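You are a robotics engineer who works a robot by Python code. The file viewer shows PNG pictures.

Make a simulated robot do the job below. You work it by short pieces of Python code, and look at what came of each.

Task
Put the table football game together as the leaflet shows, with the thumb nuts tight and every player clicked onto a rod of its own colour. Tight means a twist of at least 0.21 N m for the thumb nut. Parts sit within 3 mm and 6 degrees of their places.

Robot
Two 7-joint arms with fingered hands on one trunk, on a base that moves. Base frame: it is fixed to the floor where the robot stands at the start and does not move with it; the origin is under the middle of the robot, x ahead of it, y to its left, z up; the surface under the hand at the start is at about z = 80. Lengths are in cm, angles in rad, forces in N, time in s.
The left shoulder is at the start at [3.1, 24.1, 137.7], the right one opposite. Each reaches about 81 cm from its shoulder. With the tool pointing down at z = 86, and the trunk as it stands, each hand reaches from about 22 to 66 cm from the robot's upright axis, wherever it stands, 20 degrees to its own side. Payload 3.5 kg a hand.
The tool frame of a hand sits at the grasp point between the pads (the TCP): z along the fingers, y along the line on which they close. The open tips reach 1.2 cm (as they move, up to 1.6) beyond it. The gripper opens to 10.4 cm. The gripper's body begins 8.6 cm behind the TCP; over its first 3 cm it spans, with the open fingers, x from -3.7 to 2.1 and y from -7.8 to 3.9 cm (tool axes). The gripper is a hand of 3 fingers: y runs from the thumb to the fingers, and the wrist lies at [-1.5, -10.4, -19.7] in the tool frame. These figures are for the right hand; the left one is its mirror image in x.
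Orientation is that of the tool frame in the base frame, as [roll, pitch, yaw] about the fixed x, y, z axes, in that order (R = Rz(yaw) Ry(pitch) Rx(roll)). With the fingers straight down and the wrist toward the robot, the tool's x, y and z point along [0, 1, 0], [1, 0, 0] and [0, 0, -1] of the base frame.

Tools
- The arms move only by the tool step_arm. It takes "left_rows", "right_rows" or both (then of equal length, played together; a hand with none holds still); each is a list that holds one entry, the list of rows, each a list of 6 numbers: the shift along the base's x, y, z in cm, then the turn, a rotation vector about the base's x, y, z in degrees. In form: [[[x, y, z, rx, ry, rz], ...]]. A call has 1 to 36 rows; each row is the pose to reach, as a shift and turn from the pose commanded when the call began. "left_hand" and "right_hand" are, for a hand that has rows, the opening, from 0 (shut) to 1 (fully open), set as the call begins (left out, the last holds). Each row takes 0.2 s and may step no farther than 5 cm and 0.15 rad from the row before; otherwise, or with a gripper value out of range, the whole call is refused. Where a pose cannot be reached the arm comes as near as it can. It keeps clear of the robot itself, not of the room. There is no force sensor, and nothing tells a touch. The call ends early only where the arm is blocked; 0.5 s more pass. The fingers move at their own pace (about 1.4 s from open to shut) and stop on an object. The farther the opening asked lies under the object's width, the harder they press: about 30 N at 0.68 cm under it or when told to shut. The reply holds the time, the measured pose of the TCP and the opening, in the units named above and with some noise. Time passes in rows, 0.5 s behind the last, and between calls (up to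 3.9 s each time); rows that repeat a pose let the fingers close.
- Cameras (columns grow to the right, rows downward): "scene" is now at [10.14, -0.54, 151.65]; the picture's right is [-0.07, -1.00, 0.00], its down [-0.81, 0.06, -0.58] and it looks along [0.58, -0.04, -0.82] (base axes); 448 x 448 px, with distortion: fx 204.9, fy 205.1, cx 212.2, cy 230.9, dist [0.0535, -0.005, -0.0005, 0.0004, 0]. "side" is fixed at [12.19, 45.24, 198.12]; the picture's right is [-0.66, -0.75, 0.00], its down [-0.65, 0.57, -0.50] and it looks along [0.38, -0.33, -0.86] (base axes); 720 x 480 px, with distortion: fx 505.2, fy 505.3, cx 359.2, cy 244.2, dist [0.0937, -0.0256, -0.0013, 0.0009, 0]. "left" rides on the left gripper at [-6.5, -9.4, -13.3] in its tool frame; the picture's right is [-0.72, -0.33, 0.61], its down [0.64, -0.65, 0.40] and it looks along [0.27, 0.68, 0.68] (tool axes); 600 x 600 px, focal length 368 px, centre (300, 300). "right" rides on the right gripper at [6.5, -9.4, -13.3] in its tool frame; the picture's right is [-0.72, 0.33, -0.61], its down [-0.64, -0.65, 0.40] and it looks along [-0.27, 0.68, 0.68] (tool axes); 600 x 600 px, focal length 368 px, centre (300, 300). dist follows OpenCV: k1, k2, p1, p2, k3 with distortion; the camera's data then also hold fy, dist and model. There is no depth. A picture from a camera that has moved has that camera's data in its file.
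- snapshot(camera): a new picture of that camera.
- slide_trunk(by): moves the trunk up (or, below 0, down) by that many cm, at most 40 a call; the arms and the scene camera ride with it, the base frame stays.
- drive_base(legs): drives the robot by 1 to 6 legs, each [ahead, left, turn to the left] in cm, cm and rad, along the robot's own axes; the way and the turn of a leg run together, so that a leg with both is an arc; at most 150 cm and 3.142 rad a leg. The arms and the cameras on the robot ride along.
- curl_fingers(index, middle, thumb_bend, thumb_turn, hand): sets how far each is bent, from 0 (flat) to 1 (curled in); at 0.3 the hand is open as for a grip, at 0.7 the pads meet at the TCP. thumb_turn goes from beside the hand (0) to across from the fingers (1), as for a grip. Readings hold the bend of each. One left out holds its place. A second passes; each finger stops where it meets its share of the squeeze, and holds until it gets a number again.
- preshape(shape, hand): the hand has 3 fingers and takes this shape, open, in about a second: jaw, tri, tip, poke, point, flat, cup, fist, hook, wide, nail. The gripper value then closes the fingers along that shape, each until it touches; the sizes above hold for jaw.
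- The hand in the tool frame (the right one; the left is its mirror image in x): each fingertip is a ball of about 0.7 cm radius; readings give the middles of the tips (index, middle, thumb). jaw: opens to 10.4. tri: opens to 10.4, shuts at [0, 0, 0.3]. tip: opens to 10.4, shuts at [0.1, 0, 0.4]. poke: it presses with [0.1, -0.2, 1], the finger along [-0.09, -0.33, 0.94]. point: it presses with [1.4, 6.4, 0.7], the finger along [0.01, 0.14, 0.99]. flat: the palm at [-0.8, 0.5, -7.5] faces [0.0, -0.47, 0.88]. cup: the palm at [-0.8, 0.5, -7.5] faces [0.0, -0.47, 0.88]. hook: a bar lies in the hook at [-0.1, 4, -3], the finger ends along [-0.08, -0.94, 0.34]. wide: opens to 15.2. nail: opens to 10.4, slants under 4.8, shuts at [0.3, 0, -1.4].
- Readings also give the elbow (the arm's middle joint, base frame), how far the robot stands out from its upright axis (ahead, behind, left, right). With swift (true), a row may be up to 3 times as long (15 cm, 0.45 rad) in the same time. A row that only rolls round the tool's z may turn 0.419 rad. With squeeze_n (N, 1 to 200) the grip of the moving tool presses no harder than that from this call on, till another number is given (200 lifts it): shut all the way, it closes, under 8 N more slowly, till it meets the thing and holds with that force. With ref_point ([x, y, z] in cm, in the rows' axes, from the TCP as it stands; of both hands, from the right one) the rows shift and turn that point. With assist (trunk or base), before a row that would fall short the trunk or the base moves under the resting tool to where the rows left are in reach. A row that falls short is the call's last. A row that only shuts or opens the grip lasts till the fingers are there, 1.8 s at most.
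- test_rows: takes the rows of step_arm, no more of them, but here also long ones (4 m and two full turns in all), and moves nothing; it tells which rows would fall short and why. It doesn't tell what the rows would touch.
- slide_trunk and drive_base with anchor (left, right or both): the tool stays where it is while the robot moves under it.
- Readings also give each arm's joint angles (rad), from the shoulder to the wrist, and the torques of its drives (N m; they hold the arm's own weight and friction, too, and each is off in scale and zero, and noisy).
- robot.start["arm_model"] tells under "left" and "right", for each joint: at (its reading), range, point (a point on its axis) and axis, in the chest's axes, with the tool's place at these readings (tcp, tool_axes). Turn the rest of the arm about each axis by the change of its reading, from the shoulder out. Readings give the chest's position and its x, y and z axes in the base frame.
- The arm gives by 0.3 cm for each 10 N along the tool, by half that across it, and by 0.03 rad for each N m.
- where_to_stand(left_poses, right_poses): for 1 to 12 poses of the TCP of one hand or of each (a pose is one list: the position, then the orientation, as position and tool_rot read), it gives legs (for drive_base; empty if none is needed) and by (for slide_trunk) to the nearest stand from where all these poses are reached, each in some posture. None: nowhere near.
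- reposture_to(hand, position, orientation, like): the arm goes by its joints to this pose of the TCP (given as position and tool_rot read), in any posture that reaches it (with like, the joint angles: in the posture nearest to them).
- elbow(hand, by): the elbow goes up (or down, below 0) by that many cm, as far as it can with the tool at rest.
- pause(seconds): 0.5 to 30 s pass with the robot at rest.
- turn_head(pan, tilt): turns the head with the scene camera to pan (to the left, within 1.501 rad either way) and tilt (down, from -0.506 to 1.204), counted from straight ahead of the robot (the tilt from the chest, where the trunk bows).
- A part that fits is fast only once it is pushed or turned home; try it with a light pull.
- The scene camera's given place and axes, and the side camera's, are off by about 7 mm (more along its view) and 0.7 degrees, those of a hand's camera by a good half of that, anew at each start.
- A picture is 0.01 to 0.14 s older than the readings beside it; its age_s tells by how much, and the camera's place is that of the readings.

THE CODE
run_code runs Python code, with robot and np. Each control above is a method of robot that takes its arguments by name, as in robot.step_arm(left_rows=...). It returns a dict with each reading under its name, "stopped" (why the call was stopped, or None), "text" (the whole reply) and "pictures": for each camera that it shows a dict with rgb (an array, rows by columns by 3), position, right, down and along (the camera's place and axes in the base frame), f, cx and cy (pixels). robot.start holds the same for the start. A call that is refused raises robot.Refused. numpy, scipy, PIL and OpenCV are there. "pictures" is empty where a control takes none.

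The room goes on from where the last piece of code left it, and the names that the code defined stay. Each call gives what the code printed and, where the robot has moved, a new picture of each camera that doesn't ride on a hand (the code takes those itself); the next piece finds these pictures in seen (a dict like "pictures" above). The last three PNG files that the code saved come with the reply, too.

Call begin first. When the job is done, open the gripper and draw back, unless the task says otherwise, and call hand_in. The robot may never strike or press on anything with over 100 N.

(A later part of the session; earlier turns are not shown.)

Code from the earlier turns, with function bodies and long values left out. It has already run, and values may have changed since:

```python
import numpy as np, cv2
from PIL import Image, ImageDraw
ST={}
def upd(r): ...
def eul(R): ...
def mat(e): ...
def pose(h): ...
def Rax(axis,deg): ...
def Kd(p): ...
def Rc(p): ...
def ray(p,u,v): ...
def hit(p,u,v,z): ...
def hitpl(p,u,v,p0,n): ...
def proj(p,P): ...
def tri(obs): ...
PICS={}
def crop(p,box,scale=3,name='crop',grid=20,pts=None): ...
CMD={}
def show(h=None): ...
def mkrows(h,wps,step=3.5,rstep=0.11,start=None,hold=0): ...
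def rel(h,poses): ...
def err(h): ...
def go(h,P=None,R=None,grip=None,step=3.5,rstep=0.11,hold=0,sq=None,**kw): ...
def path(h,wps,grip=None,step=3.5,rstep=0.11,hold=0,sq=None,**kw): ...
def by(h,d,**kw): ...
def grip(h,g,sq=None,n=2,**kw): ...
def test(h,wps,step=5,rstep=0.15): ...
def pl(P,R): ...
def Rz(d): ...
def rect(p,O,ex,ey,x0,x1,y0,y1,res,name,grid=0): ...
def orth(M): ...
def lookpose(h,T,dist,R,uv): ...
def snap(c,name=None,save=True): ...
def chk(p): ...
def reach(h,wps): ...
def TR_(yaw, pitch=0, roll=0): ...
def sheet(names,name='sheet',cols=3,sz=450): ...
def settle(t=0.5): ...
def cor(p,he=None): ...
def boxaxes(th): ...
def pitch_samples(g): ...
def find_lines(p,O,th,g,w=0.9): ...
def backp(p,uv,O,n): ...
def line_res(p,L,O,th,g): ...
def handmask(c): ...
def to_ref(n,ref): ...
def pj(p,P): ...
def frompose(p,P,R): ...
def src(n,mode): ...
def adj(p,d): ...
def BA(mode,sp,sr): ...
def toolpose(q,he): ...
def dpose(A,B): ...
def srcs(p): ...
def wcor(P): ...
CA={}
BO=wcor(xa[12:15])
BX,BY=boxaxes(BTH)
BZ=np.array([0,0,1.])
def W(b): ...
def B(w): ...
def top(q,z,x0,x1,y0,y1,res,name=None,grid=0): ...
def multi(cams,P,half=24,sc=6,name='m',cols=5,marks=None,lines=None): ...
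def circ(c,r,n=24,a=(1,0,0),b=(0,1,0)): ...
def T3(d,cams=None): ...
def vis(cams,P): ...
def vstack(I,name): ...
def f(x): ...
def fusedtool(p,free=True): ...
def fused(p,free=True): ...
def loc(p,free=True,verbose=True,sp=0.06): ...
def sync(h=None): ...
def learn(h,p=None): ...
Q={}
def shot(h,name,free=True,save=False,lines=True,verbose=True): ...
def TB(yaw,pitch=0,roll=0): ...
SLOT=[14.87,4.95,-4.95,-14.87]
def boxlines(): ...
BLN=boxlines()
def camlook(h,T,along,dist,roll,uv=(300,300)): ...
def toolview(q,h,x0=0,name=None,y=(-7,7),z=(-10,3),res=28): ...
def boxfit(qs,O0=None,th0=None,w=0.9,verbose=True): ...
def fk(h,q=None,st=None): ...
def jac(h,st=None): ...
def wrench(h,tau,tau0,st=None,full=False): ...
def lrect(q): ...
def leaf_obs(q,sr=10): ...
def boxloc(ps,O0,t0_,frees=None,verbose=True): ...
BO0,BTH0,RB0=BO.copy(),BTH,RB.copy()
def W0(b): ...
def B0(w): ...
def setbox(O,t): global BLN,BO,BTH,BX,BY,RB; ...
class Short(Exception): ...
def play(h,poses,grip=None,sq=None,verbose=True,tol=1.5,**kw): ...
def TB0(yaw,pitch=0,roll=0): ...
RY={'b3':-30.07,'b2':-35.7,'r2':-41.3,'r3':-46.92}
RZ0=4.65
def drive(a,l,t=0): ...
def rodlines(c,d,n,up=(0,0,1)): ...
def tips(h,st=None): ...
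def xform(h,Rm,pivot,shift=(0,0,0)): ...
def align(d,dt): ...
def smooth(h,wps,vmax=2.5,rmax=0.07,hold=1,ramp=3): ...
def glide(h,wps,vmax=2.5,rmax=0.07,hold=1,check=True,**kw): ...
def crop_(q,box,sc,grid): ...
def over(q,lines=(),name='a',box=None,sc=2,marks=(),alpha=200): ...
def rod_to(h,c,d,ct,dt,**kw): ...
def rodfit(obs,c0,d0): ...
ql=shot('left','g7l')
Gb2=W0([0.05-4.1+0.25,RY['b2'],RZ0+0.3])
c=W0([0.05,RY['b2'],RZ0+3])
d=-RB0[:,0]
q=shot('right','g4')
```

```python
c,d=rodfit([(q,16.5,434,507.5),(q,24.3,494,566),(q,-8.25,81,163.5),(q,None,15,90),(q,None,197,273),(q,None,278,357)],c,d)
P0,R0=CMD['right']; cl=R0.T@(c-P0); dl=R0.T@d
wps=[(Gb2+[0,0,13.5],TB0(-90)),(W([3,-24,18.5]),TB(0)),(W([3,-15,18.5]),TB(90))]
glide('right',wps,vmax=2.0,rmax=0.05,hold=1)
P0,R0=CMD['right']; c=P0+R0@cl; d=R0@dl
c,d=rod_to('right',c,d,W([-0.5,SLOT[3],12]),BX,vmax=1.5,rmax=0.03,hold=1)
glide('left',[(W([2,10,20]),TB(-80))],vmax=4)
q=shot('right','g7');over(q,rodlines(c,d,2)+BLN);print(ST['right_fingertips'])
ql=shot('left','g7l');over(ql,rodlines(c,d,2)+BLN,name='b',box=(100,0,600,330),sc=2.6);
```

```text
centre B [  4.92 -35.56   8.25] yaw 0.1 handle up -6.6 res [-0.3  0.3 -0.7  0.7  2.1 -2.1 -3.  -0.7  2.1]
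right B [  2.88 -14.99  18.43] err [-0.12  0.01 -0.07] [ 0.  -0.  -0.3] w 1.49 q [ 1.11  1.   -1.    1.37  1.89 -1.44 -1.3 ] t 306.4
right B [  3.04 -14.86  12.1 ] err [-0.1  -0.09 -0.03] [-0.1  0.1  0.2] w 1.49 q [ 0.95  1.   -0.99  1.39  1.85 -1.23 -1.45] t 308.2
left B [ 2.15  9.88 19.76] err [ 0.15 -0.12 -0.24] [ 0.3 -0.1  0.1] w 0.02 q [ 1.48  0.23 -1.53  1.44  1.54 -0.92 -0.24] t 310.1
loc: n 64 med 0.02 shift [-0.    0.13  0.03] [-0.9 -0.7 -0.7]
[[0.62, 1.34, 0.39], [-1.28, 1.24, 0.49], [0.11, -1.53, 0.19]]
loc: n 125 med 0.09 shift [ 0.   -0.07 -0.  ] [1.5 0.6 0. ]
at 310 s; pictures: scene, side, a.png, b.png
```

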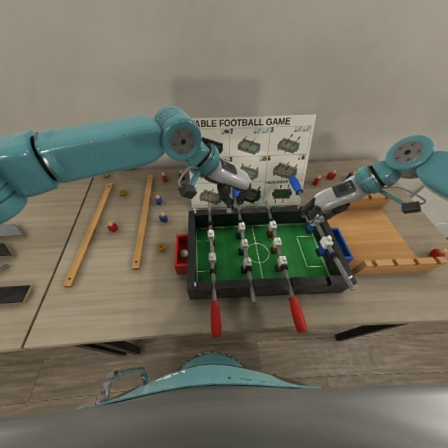

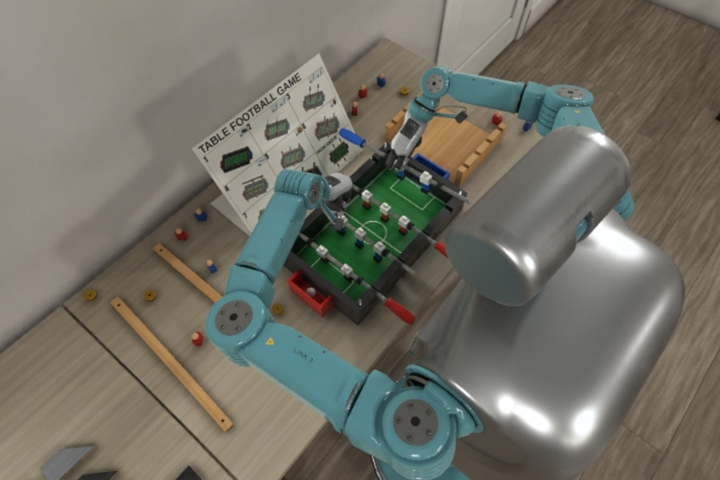

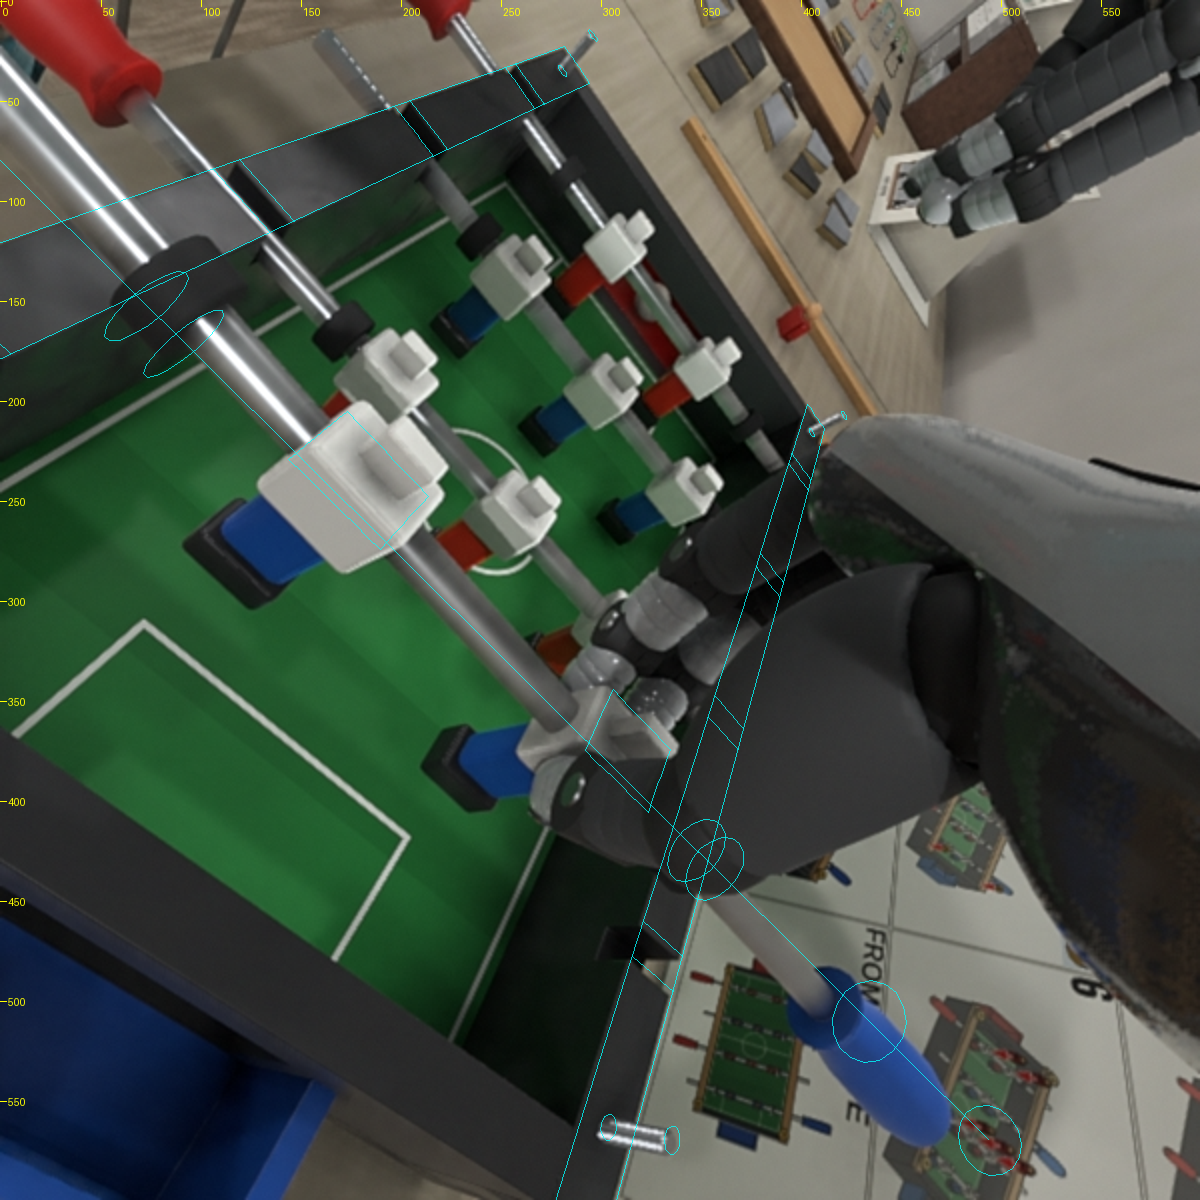

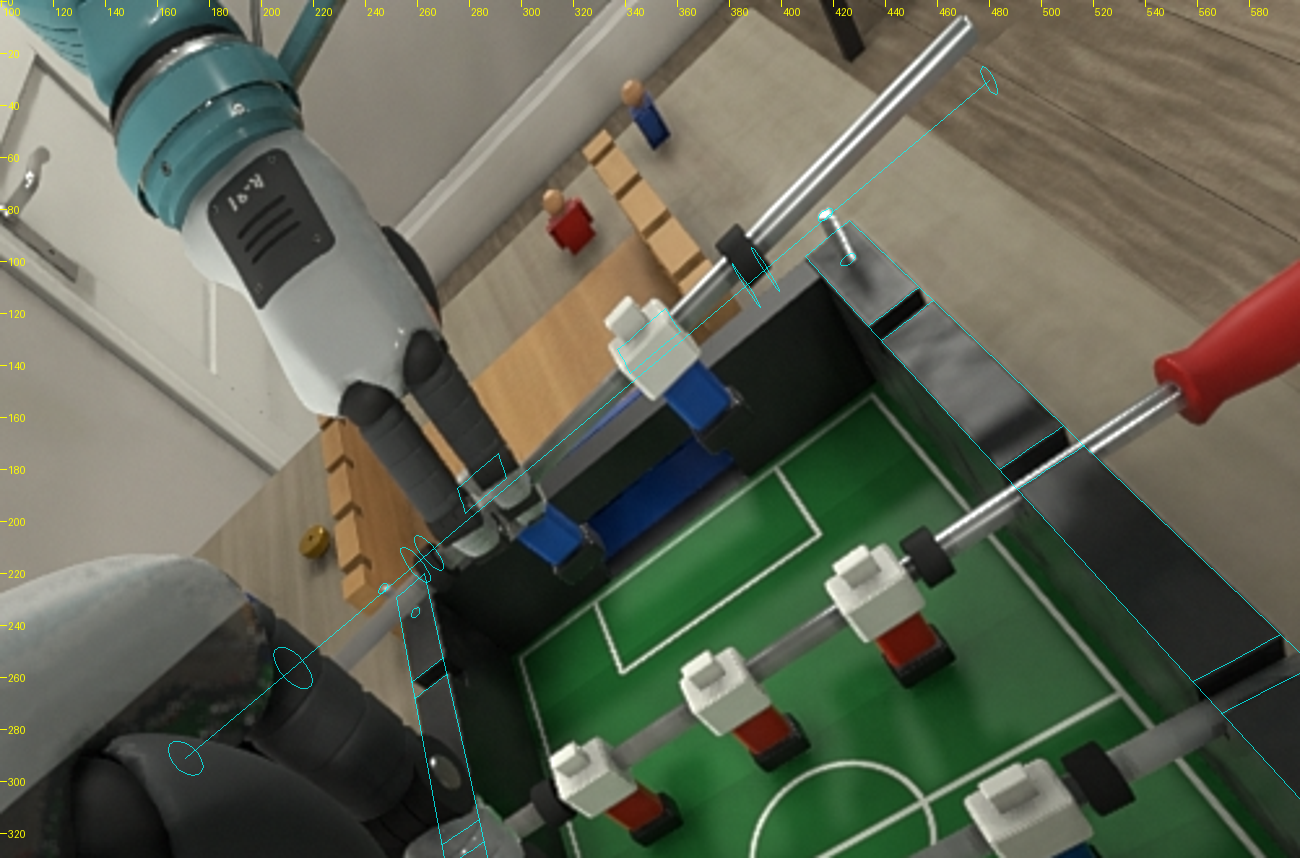

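```python
c,d=rodfit([(q,16.5,412,503.5),(q,24.3,458,554),(q,-8.25,89,145),(q,None,8,51),(q,None,204,277),(q,None,278,356),(ql,-17,472.5,9),(ql,-8.25,385.5,98),(ql,None,234,252)],c,d)
c,d=rod_to('right',c,d,W([-0.2,SLOT[3],8.0]),BX,vmax=1.0,rmax=0.02,hold=3)
q=shot('right','g7');over(q,rodlines(c,d,2)+BLN);print(ST['right_fingertips'])
ql=shot('left','g7l');over(ql,rodlines(c,d,2)+BLN,name='b',box=(200,0,600,330),sc=3);
```

```text
centre B [ -0.59 -14.81  12.16] yaw 0.8 handle up -5.8 res [-2.  -1.3  0.3  2.1  0.5  0.1 -2.2  2.9  0.6 -0.3 -0.2  0.  -0.7  0. ]
right B [  3.45 -14.86   8.36] err [-0.06  0.03  0.02] [0.  0.1 0.2] w 1.49 q [ 0.87  1.02 -1.01  1.41  1.85 -1.05 -1.55] t 312.4
loc: n 77 med 0.06 shift [-0.05  0.2   0.06] [-4.4 -0.3 -1.4]
[[0.62, 1.34, 0.39], [-1.28, 1.24, 0.49], [0.11, -1.53, 0.19]]
loc: n 121 med 0.09 shift [-0.01 -0.07  0.01] [ 1.3  0.7 -0.1]
at 312 s; pictures: scene, side, a.png, b.png
```

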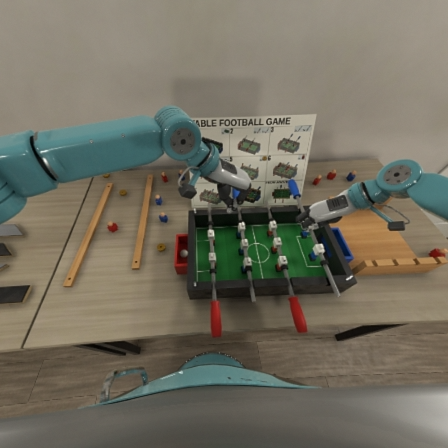

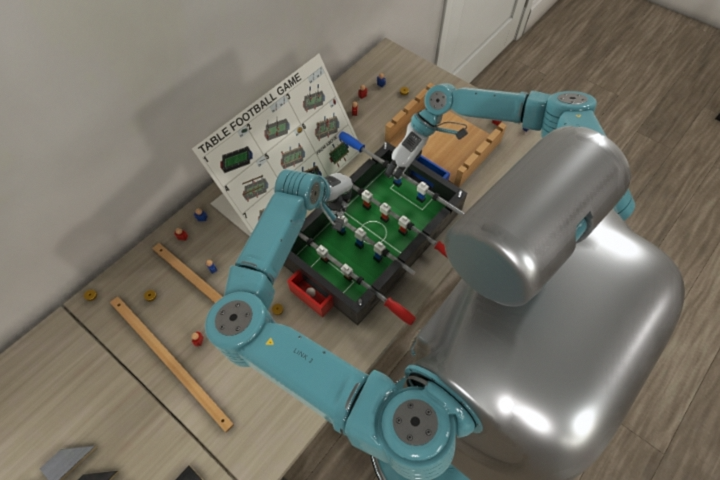

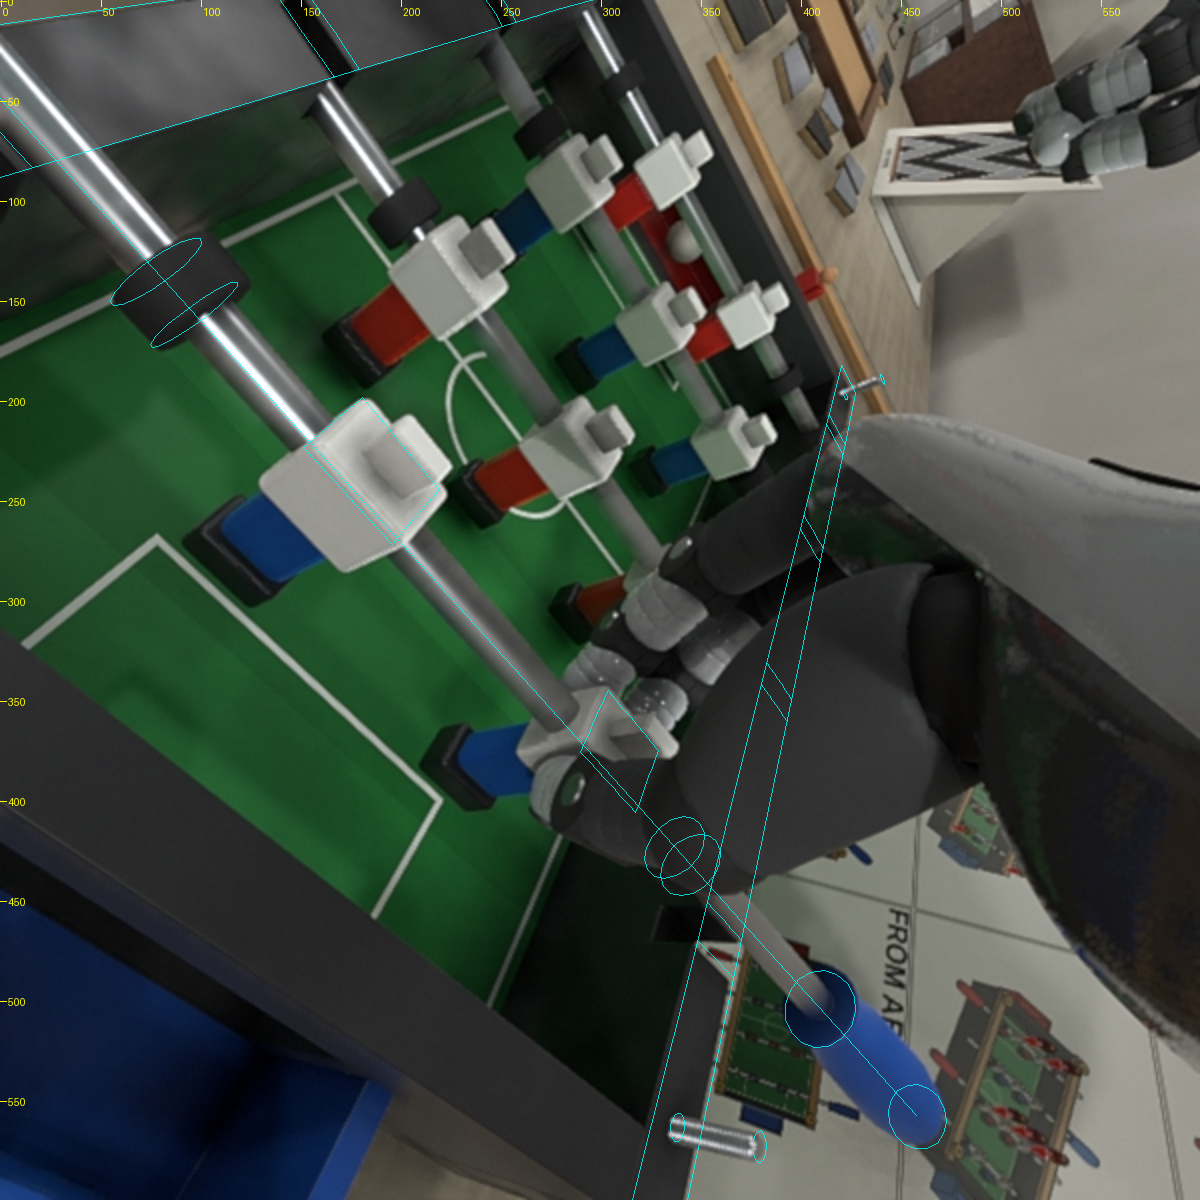

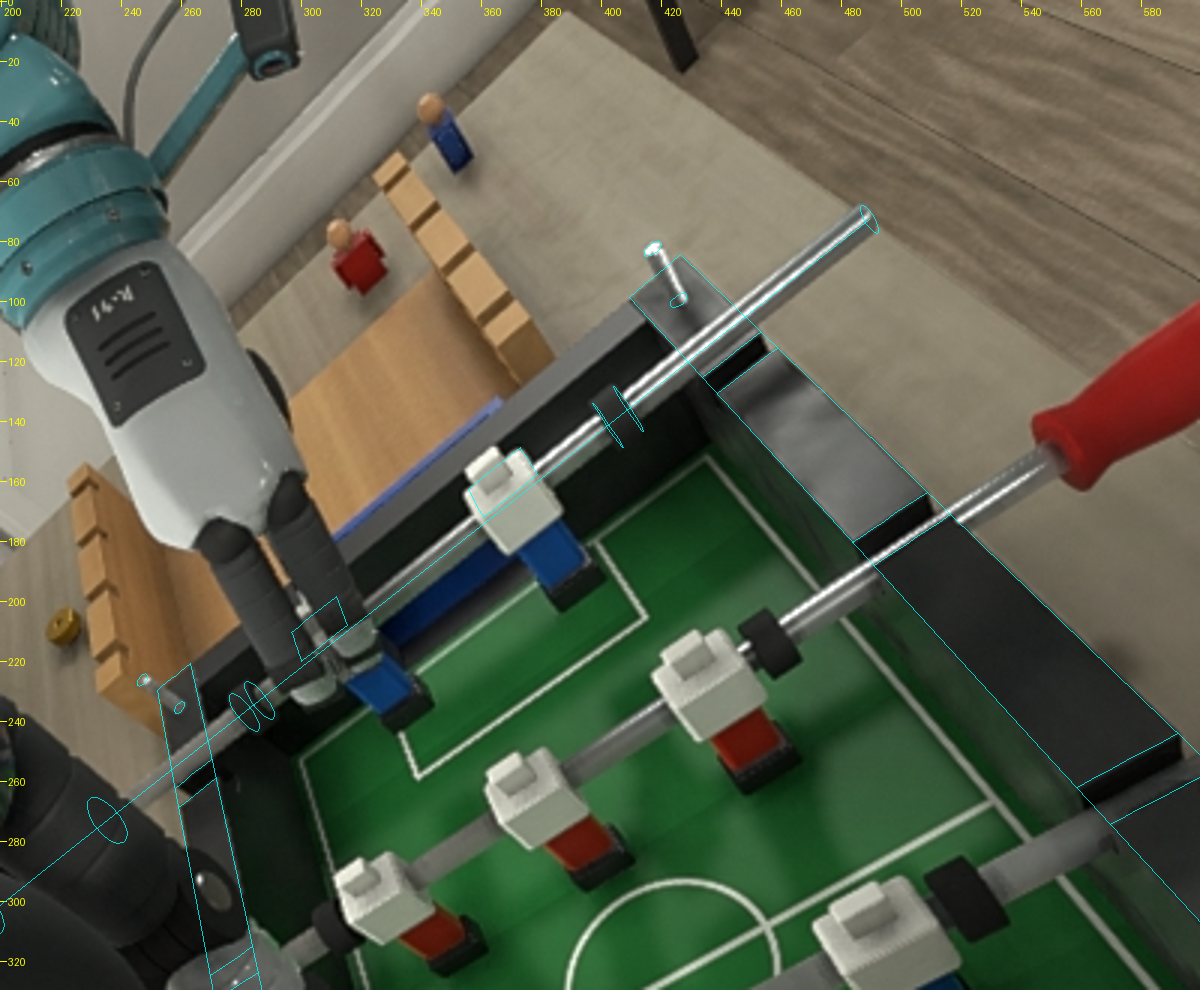

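```python
c,d=rodfit([(q,16.5,411,502.5),(q,24.3,457,554),(q,-8.25,90,144),(q,None,8,49),(q,None,205,276),(q,None,279,356),(ql,-17,488.5,72),(ql,-8.25,404.5,138),(ql,8.25,284,233),(ql,None,245,264)],c,d)
c,d=rod_to('right',c,d,W([-0.12,SLOT[3],7.5]),BX,vmax=0.5,rmax=0.01,hold=2)
c,d=rod_to('right',c,d+1e-9,W([-0.12,SLOT[3],5.65]),BX,vmax=0.4,hold=2)
q=shot('right','g7',free=False);over(q,rodlines(c,d,2)+BLN,sc=1.6);print(ST['right_fingertips'])
ql=shot('left','g7l');over(ql,rodlines(c,d,2)+BLN,name='b',box=(200,0,600,330),sc=2.6);
```

```text
centre B [ -0.2  -14.82   8.1 ] yaw 0.1 handle up -0.3 res [-1.1 -0.2  0.5  1.6  0.2 -0.2 -1.8  2.3  0.3  0.2 -1.2  0.5 -0.3 -0.8  2.1  1.3]
right B [  3.47 -14.87   7.86] err [-0.11  0.06  0.1 ] [0.  0.  0.2] w 1.49 q [ 0.86  1.02 -1.01  1.4   1.85 -1.04 -1.56] t 313.7
right B [  3.56 -14.92   5.87] err [-0.02  0.01 -0.04] [ 0.  -0.1  0.2] w 1.49 q [ 0.83  0.99 -1.01  1.36  1.85 -1.02 -1.61] t 315.6
loc: n 80 med 0.09 shift [-0.06  0.12  0.13] [-4.  -0.8 -1. ]
[[0.53, 1.2, 0.4], [-1.12, 1.3, 0.22], [0.02, -1.52, 0.34]]
loc: n 123 med 0.08 shift [-0.02 -0.07  0.01] [ 1.1  0.9 -0.1]
at 316 s; pictures: scene, side, a.png, b.png
```

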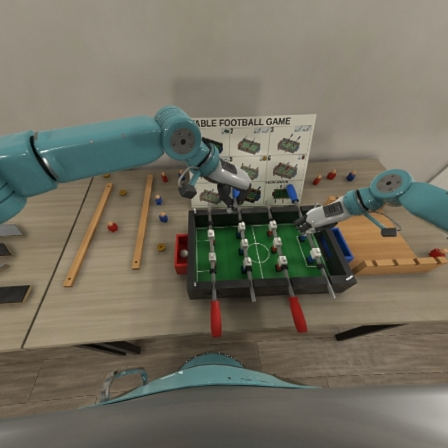

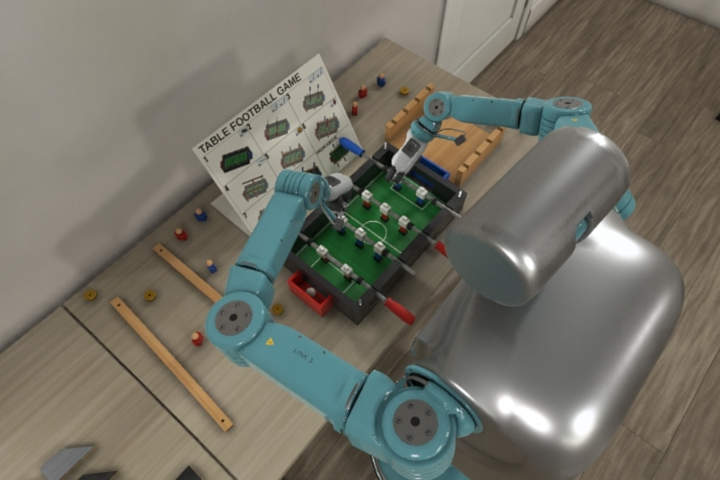

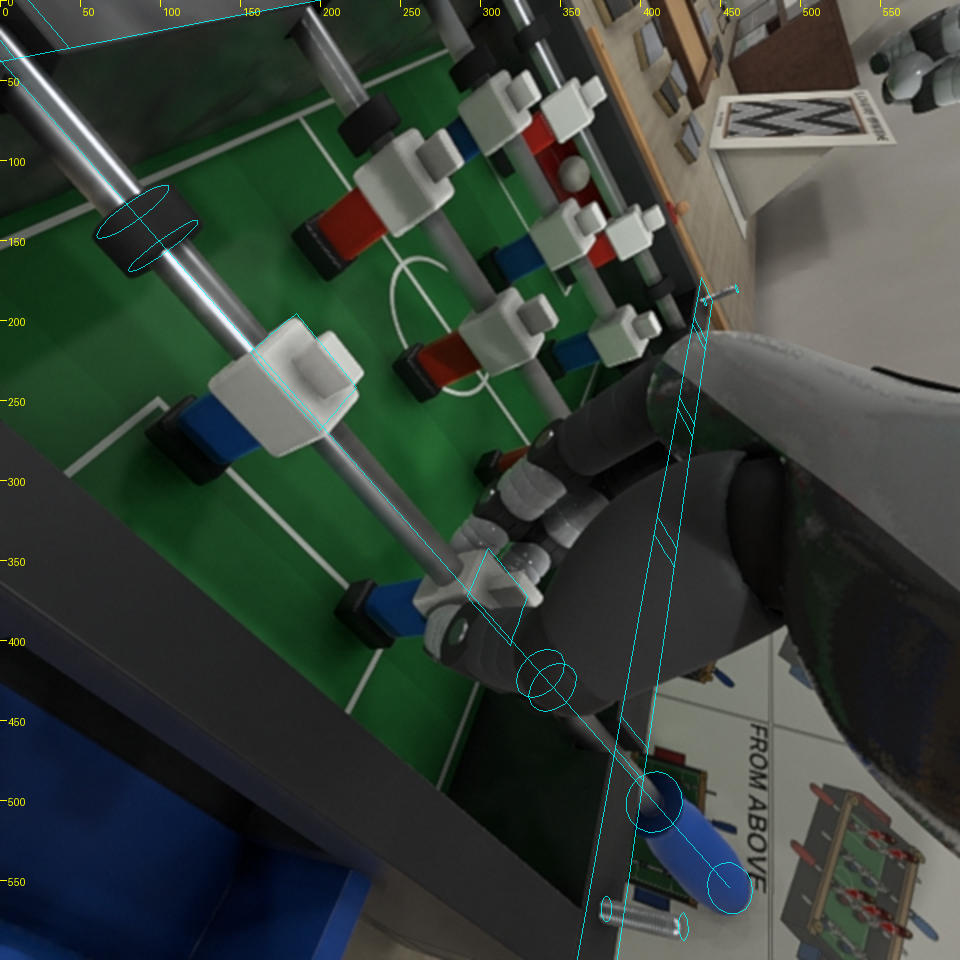

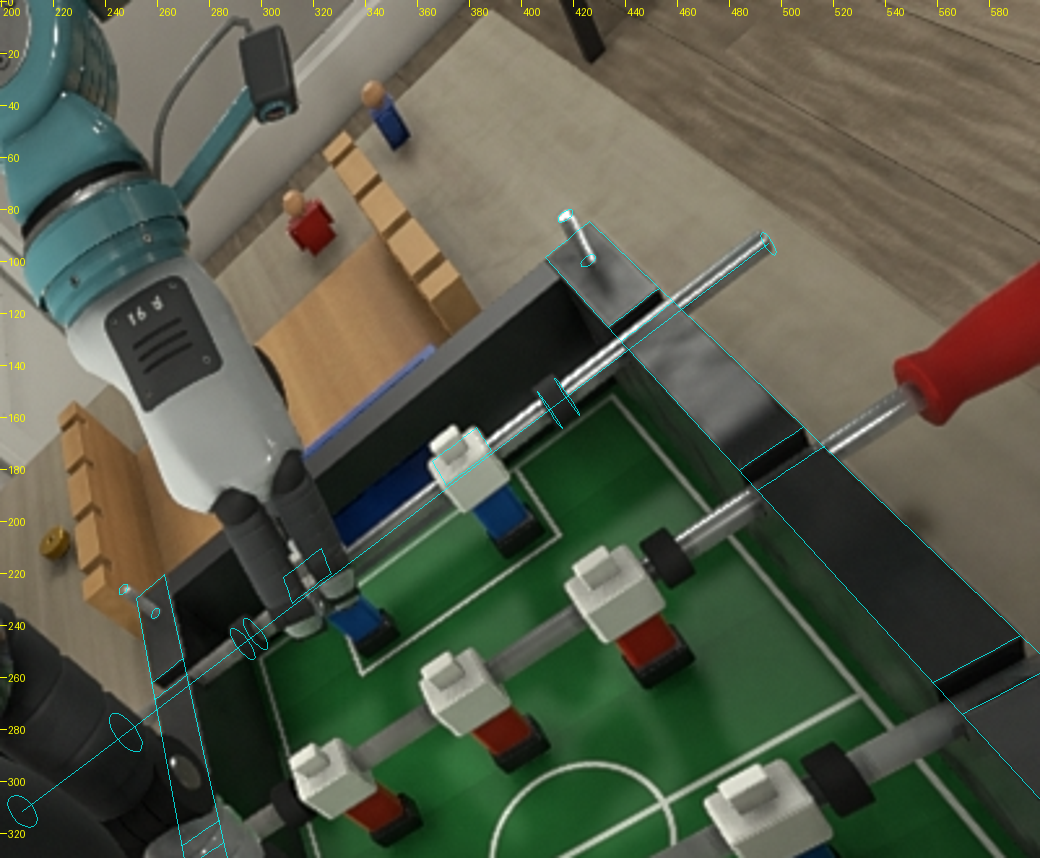

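```python
by('right',[0,0,-0.1]); grip('right',0.32,n=3)
by('right',[0,0,11],step=2)
glide('left',[(W([2,30,22]),TB(-40))],vmax=4,rmax=0.12)
glide('right',[(W([3,-14,20]),TB(45))],vmax=4,rmax=0.12)
q=shot('right','rods1')
def allrods(off=(0,0,0,0),z=5.6):
    return sum([rodlines(W([off[i],SLOT[i],z]),[-BX,BX][i%2],[2,3,3,2][i]) for i in range(4)],[])
over(q,allrods(),alpha=130)
k=0
for yaw,pit,rol,T,d,uv in [(-30,-25,0,W([8,44,0]),48,(400,330)),(25,-25,0,W([8,44,0]),48,(400,260))]:
    R=TB(yaw,pit,rol);P=lookpose('left',T,d,R,uv)
    ok=reach('left',[(P,R)]);print(B(P),ok)
    if ok:
        go('left',P,R,hold=1); shot('left',f'l{k}',save=True);k+=1
```

```text
right B [  3.62 -14.97   5.94] err [ 0.04 -0.04  0.13] [ 0.  -0.1  0.2] w 1.49 q [ 0.83  0.99 -1.01  1.35  1.85 -1.02 -1.61] t 316.1
right B [  3.61 -14.97   5.91] err [ 0.03 -0.04  0.1 ] [ 0.  -0.1  0.2] w 3.34 q [ 0.83  0.99 -1.01  1.35  1.85 -1.02 -1.61] t 317.8
right B [  3.63 -14.99  16.65] err [ 0.05 -0.06 -0.16] [-0.1 -0.1  0.2] w 3.34 q [ 0.97  1.1  -0.94  1.55  1.85 -1.18 -1.39] t 319.4
left B [ 2.05 30.09 22.07] err [0.05 0.09 0.07] [-0.4 -0.2 -0.2] w 0.02 q [ 1.52  0.86 -1.56  2.02  1.14 -0.96  0.56] t 321.3
right B [  3.02 -14.08  19.96] err [ 0.02 -0.08 -0.04] [-0.1 -0.3 -0. ] w 3.34 q [ 1.01  1.23 -0.99  1.83  1.54 -0.96 -0.29] t 323.5
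loc: n 95 med 0.16 shift [ 0.01  0.03 -0.03] [ 1.5 -0.6 -1.5]
[ 6.07  45.935 31.3  ] True
left B [ 6.07 45.87 31.42] err [ 0.   -0.07  0.12] [-0.2 -0.1 -0.1] w 0.02 q [ 1.79  0.82 -1.53  1.45  1.63 -1.52  0.1 ] t 325.3
loc: n 27 med 0.03 shift [-0.05 -0.01  0.02] [-1.4  1.3 -0.8]
[-3.114 45.792 30.393] True
left B [-3.13 45.89 30.43] err [-0.02  0.1   0.04] [0. 0. 0.] w 0.02 q [ 1.82  1.08 -1.56  1.98  1.51 -1.64  1.31] t 327.7
loc: no lines
at 328 s; pictures: scene, side, a.png, l0.png, l1.png
```

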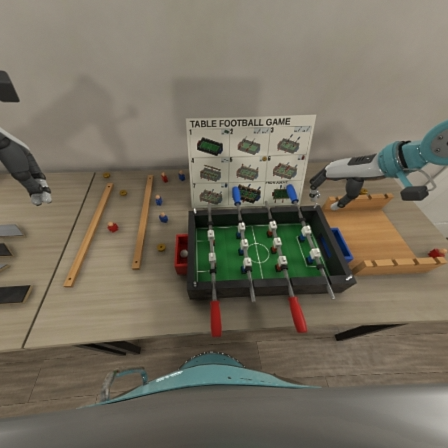

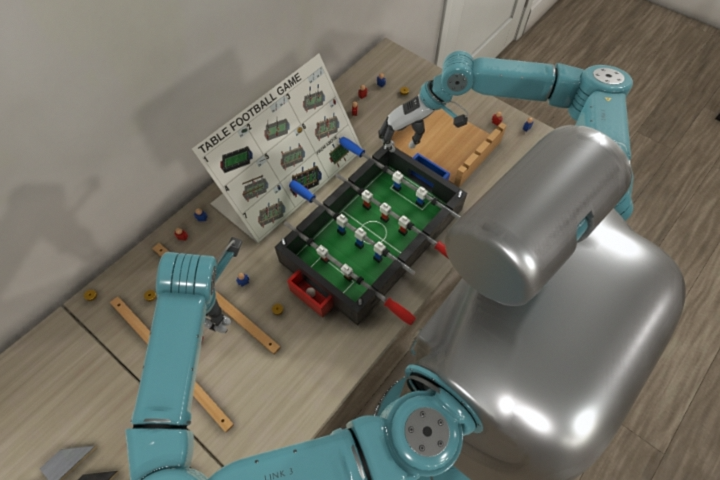

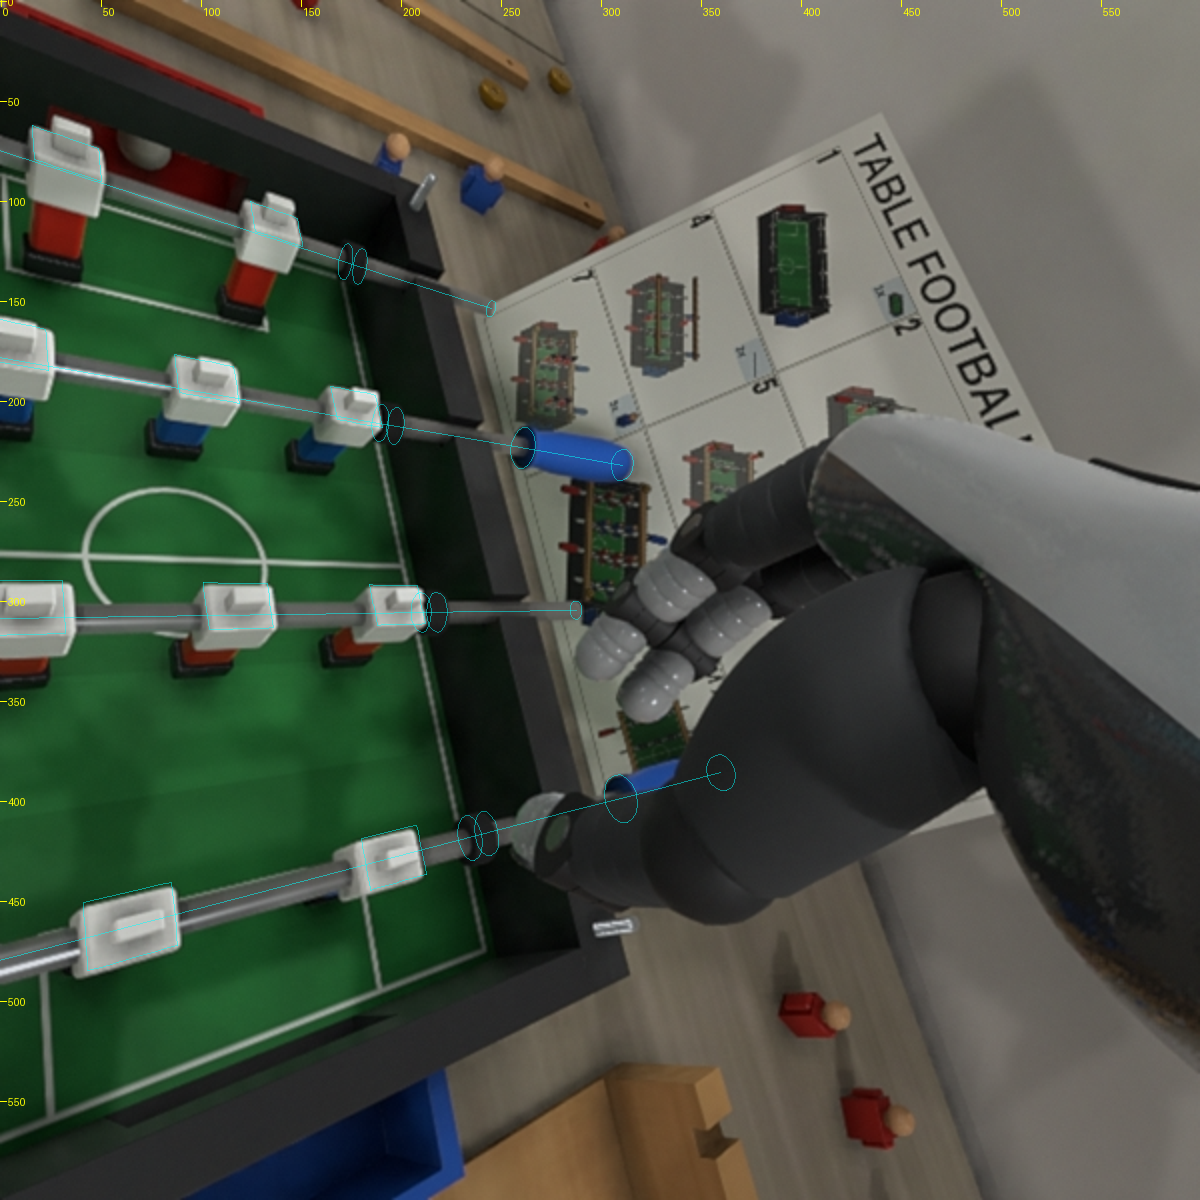

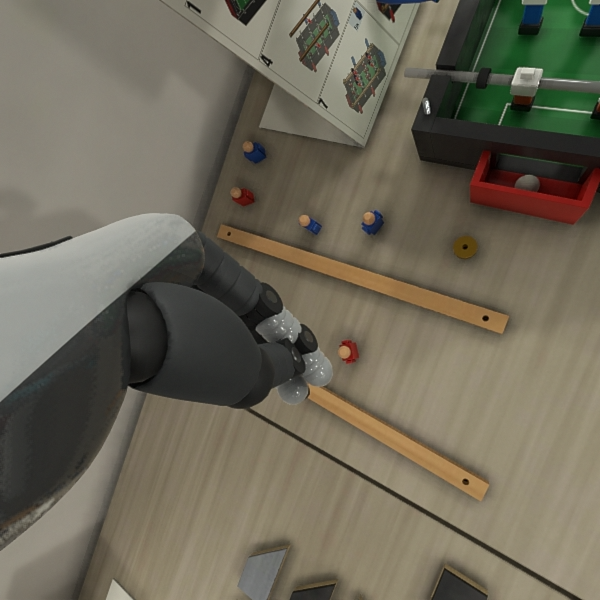

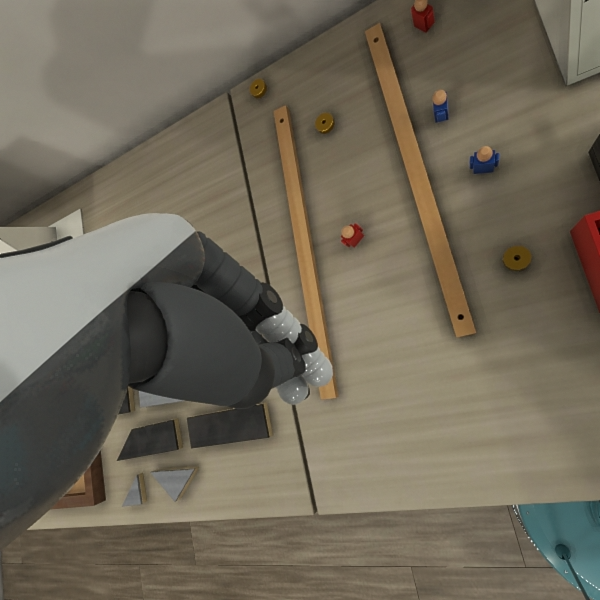

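```python
def blob(q,u,v,r=5,dark=True):
    im=q['rgb'].astype(float).sum(2);u0,v0=int(round(u)),int(round(v))
    a=im[v0-r:v0+r+1,u0-r:u0+r+1];w=np.clip((np.median(a)+a.min())/2-a,0,None) if dark else np.clip(a-(np.median(a)+a.max())/2,0,None)
    yy,xx=np.mgrid[-r:r+1,-r:r+1];return (u0+(w*xx).sum()/w.sum(),v0+(w*yy).sum()/w.sum())
def TB_(d,r=4): return T3({n:blob(Q[n],*uv,r=r) for n,uv in d.items()},Q)
A1=TB_({'l0':(229,233.5),'l1':(376,40),'rods1':(293,103)},3);A0=TB_({'l0':(485.5,318.3),'l1':(460.5,317)})
print(np.linalg.norm(A1-A0))
N1=TB_({'l0':(465,246.5),'l1':(517,257.5)})
for nm,d_ in {'blue1':{'l0':(369,218),'l1':(485,154)},'blue2':{'l0':(305,220.5),'l1':(440,97)},'redA':{'l0':(344.5,352.5),'l1':(347,233)}}.items(): print(nm);T3(d_,Q)
I=[multi([(n,Q[n]) for n in('l0','l1','g7l','rods1')],P,half=30,sc=6,name=None) for P in (A0,N1)]
vstack(I,'a')
```

```text
B [39.05 39.48 -1.18] W [95.22 41.13 80.67] res [0.5 1.9 1.5]
B [-0.83 38.99 -0.35] W [55.76 35.37 81.51] res [0.3 0.3]
39.89233675356702
B [ 4.09 31.76  0.14] W [61.58 28.85 82.  ] res [0.3 0.4]
blue1
B [15.99 31.8   2.25] W [73.38 30.46 84.1 ] res [0.4 0.5]
blue2
B [24.3  34.45  2.98] W [81.26 34.19 84.84] res [0.8 1. ]
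redA
B [12.7  49.09  2.23] W [67.83 47.17 84.08] res [0.1 0.1]
at 328 s; pictures: a.png
```

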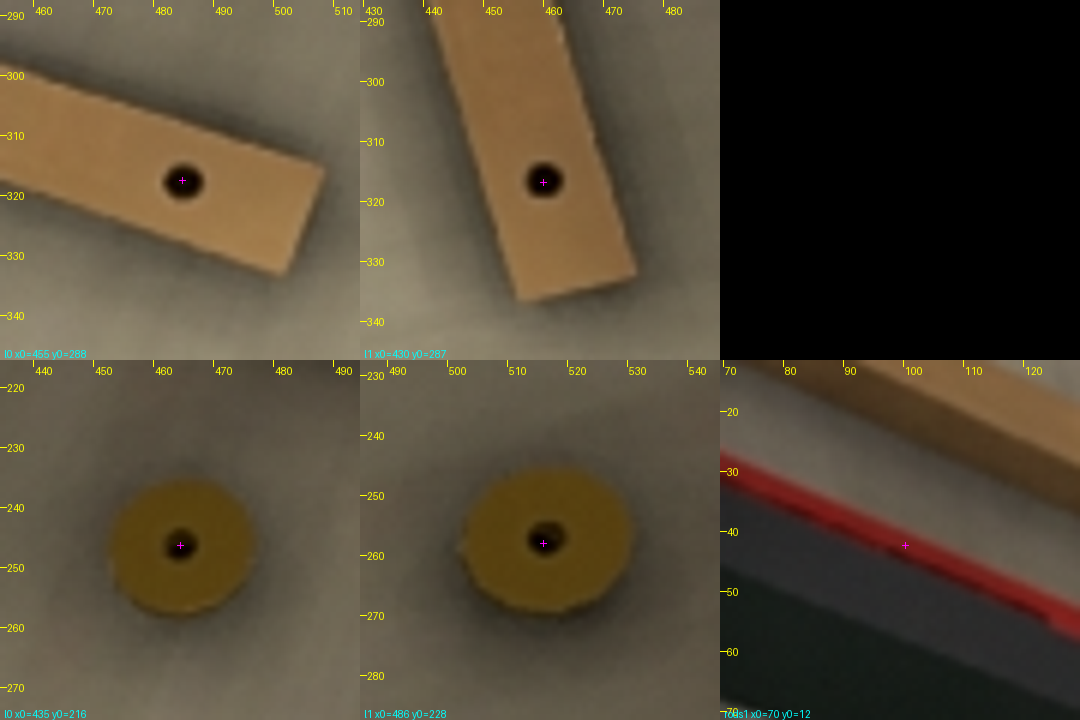

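```python
PICS['L3']['cam']='left';Q['L3']=fused(PICS['L3'],False)
ALL={**CA,**{n:Q[n] for n in('l0','l1','g8','L3','rods1')}}
I=[multi(vis(ALL.items(),P),P,half=22,sc=5,name=None,cols=7) for P in (A0,N1,W([38.5,39.3,-0.3]))]
vstack(I,'a')
```

```text
at 328 s; pictures: a.png
```

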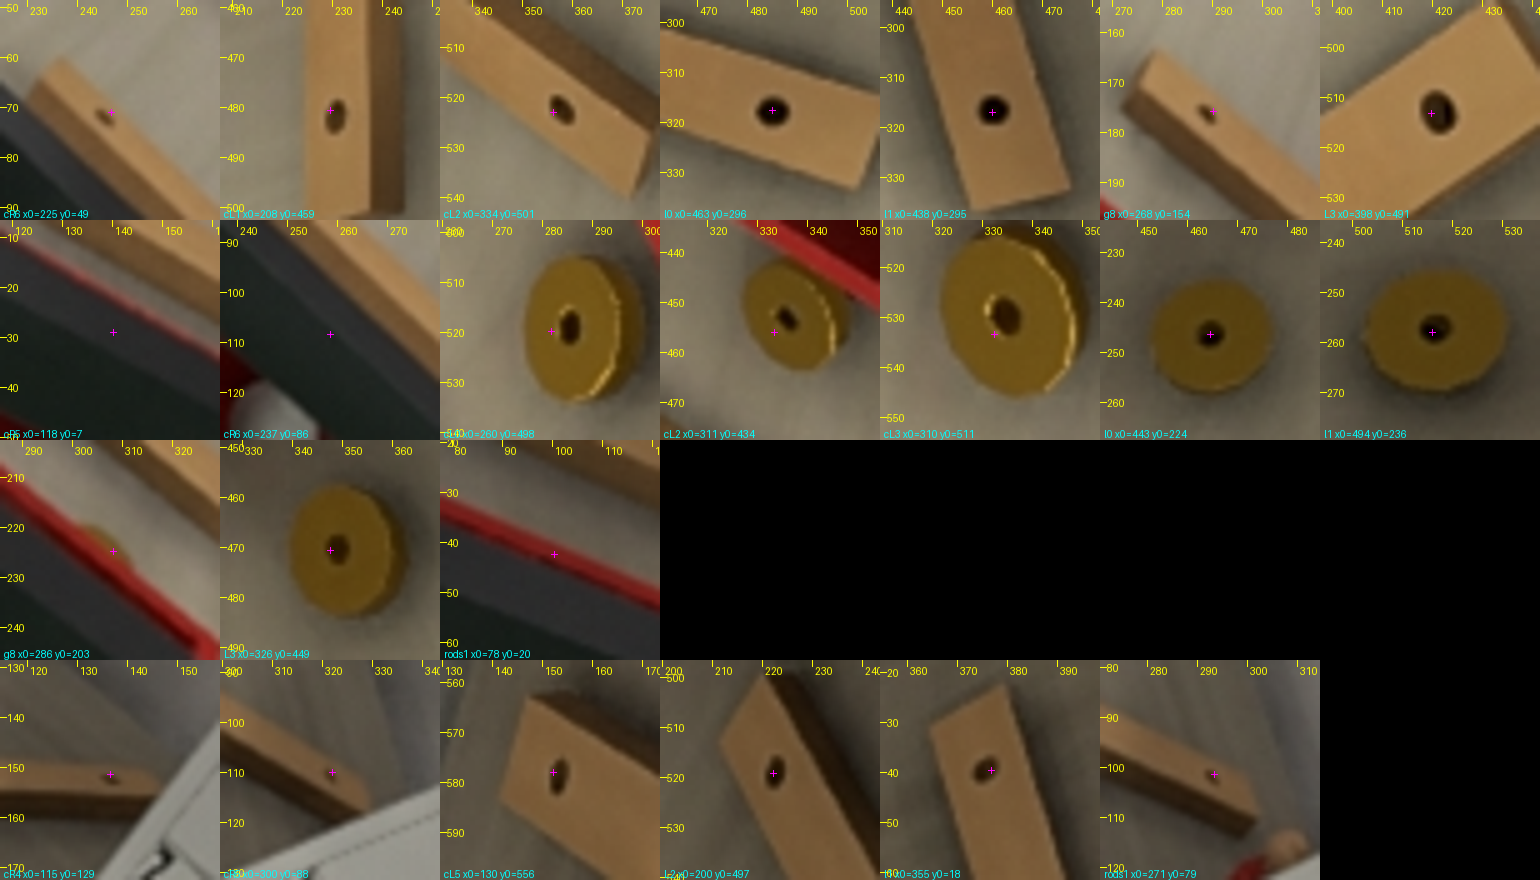

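```python
def TA(d,r=3): return T3({n:blob(ALL[n],*uv,r=r) for n,uv in d.items()},ALL)
A0=TA({'cR6':(245.5,72),'cL1':(230.5,482),'cL2':(358,523),'l0':(485.3,318),'l1':(460.5,317),'g8':(289,176.3),'L3':(421,513)},4)
N1=TA({'cL1':(285.5,519),'cL2':(336,453),'cL3':(334.5,530),'l0':(465,246.3),'l1':(516.5,257),'L3':(349,470.5)},4)
A1=TA({'cR4':(137,152),'cL5':(153.5,579),'L2':(222.5,519),'l1':(376,39.7),'l0':(229,233.5),'rods1':(293,102)},3)
print(np.linalg.norm(A1-A0))
print('rail bottom corner',[B(hit(ALL['cL1'],244.5,501,BO[2]+z)).round(2) for z in(-1.3,-1.5,-1.7)],'top corner',B(hit(ALL['cL1'],238,501.3,A0[2])))
print('nut bottom',[B(hit(ALL['cL1'],300.5,519,BO[2]+z)).round(2) for z in(-1.3,-1.5,-1.7)],'top edge',B(hit(ALL['cL1'],295.8,519,N1[2])),B(hit(ALL['cL1'],276.5,519.5,N1[2])))
a=[top(Q[n],B(A0)[2],-12,46,24,64,18,None,2) for n in ('l0','l1')]
Image.fromarray(np.hstack(a)).save('a.png')
```

```text
B [-0.88 39.04 -0.76] W [55.7  35.41 81.09] res [0.9 1.  0.8 0.4 1.  0.2 0.3]
B [ 2.3  31.44  0.14] W [59.86 28.31 82.  ] res [78.6 10.1 15.9 16.4 14.8 11. ]
B [38.7  39.48 -0.65] W [94.87 41.08 81.21] res [0.3 0.4 0.2 1.2 0.3 1. ]
39.58722293723688
rail bottom corner [array([-3.21, 37.49, -1.3 ]), array([-3.17, 37.69, -1.5 ]), array([-3.14, 37.9 , -1.7 ])] top corner [-3.174 38.008 -0.763]
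nut bottom [array([-6.02, 29.53, -1.3 ]), array([-6.01, 29.69, -1.5 ]), array([-5.99, 29.84, -1.7 ])] top edge [-6.085 28.991  0.141] [-5.812 31.496  0.141]
at 328 s; pictures: a.png
```

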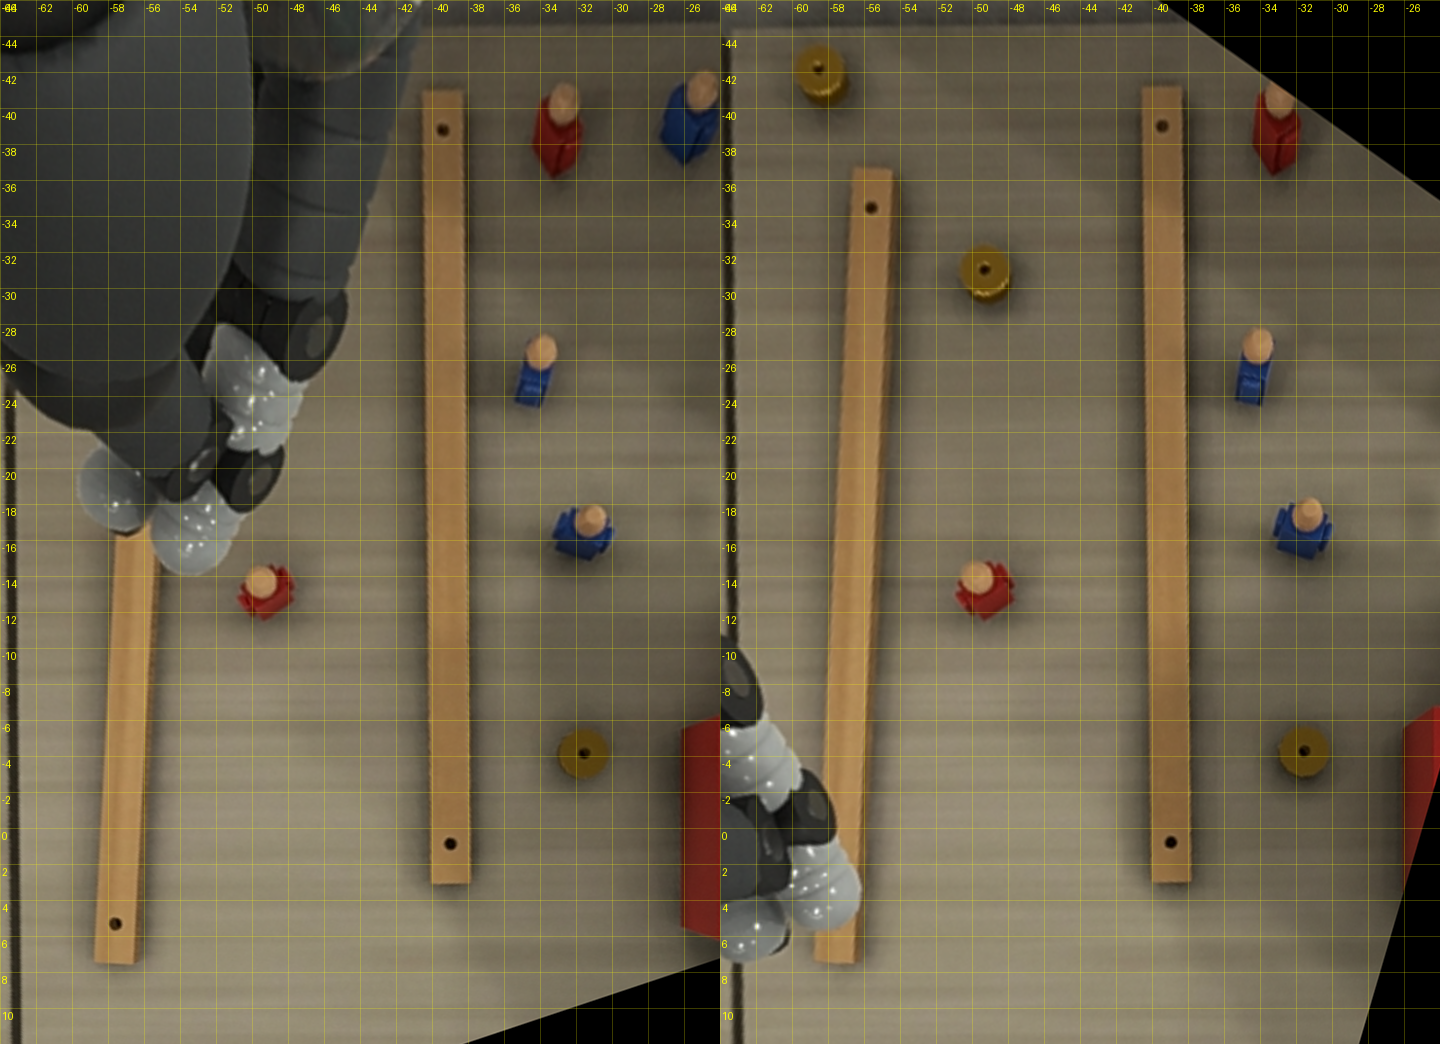

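```python
N1=TA({'cL0':(285.5,519),'cL2':(336,453),'cL3':(334.5,530),'l0':(465,246.3),'l1':(516.5,257),'L3':(349,470.5)},4)
hx,hy=boxaxes(0.14)
rect(Q['L3'],np.array([12.25,1.09,0]),hx,-BZ,-10,50,-125,-20,8,'a',5)
for P in (W([18.9,39.26,-0.7]),W([14.5,56.6,-0.7])):
    r=robot.where_to_stand(left_poses=[pl(P,TB(-90)),pl(P+[0,0,15],TB(-90))]);print(r['text'][:200])
```

```text
B [ 4.12 31.66 -0.4 ] W [61.63 28.76 81.45] res [0.3 0.2 0.2 0.2 0.8 0.3]
legs: [[15.0, 15.0, 0.0]]
by: -10.0
legs: [[15.0, 15.0, 0.0]]
by: -10.0
at 328 s; pictures: scene, side, a.png
```

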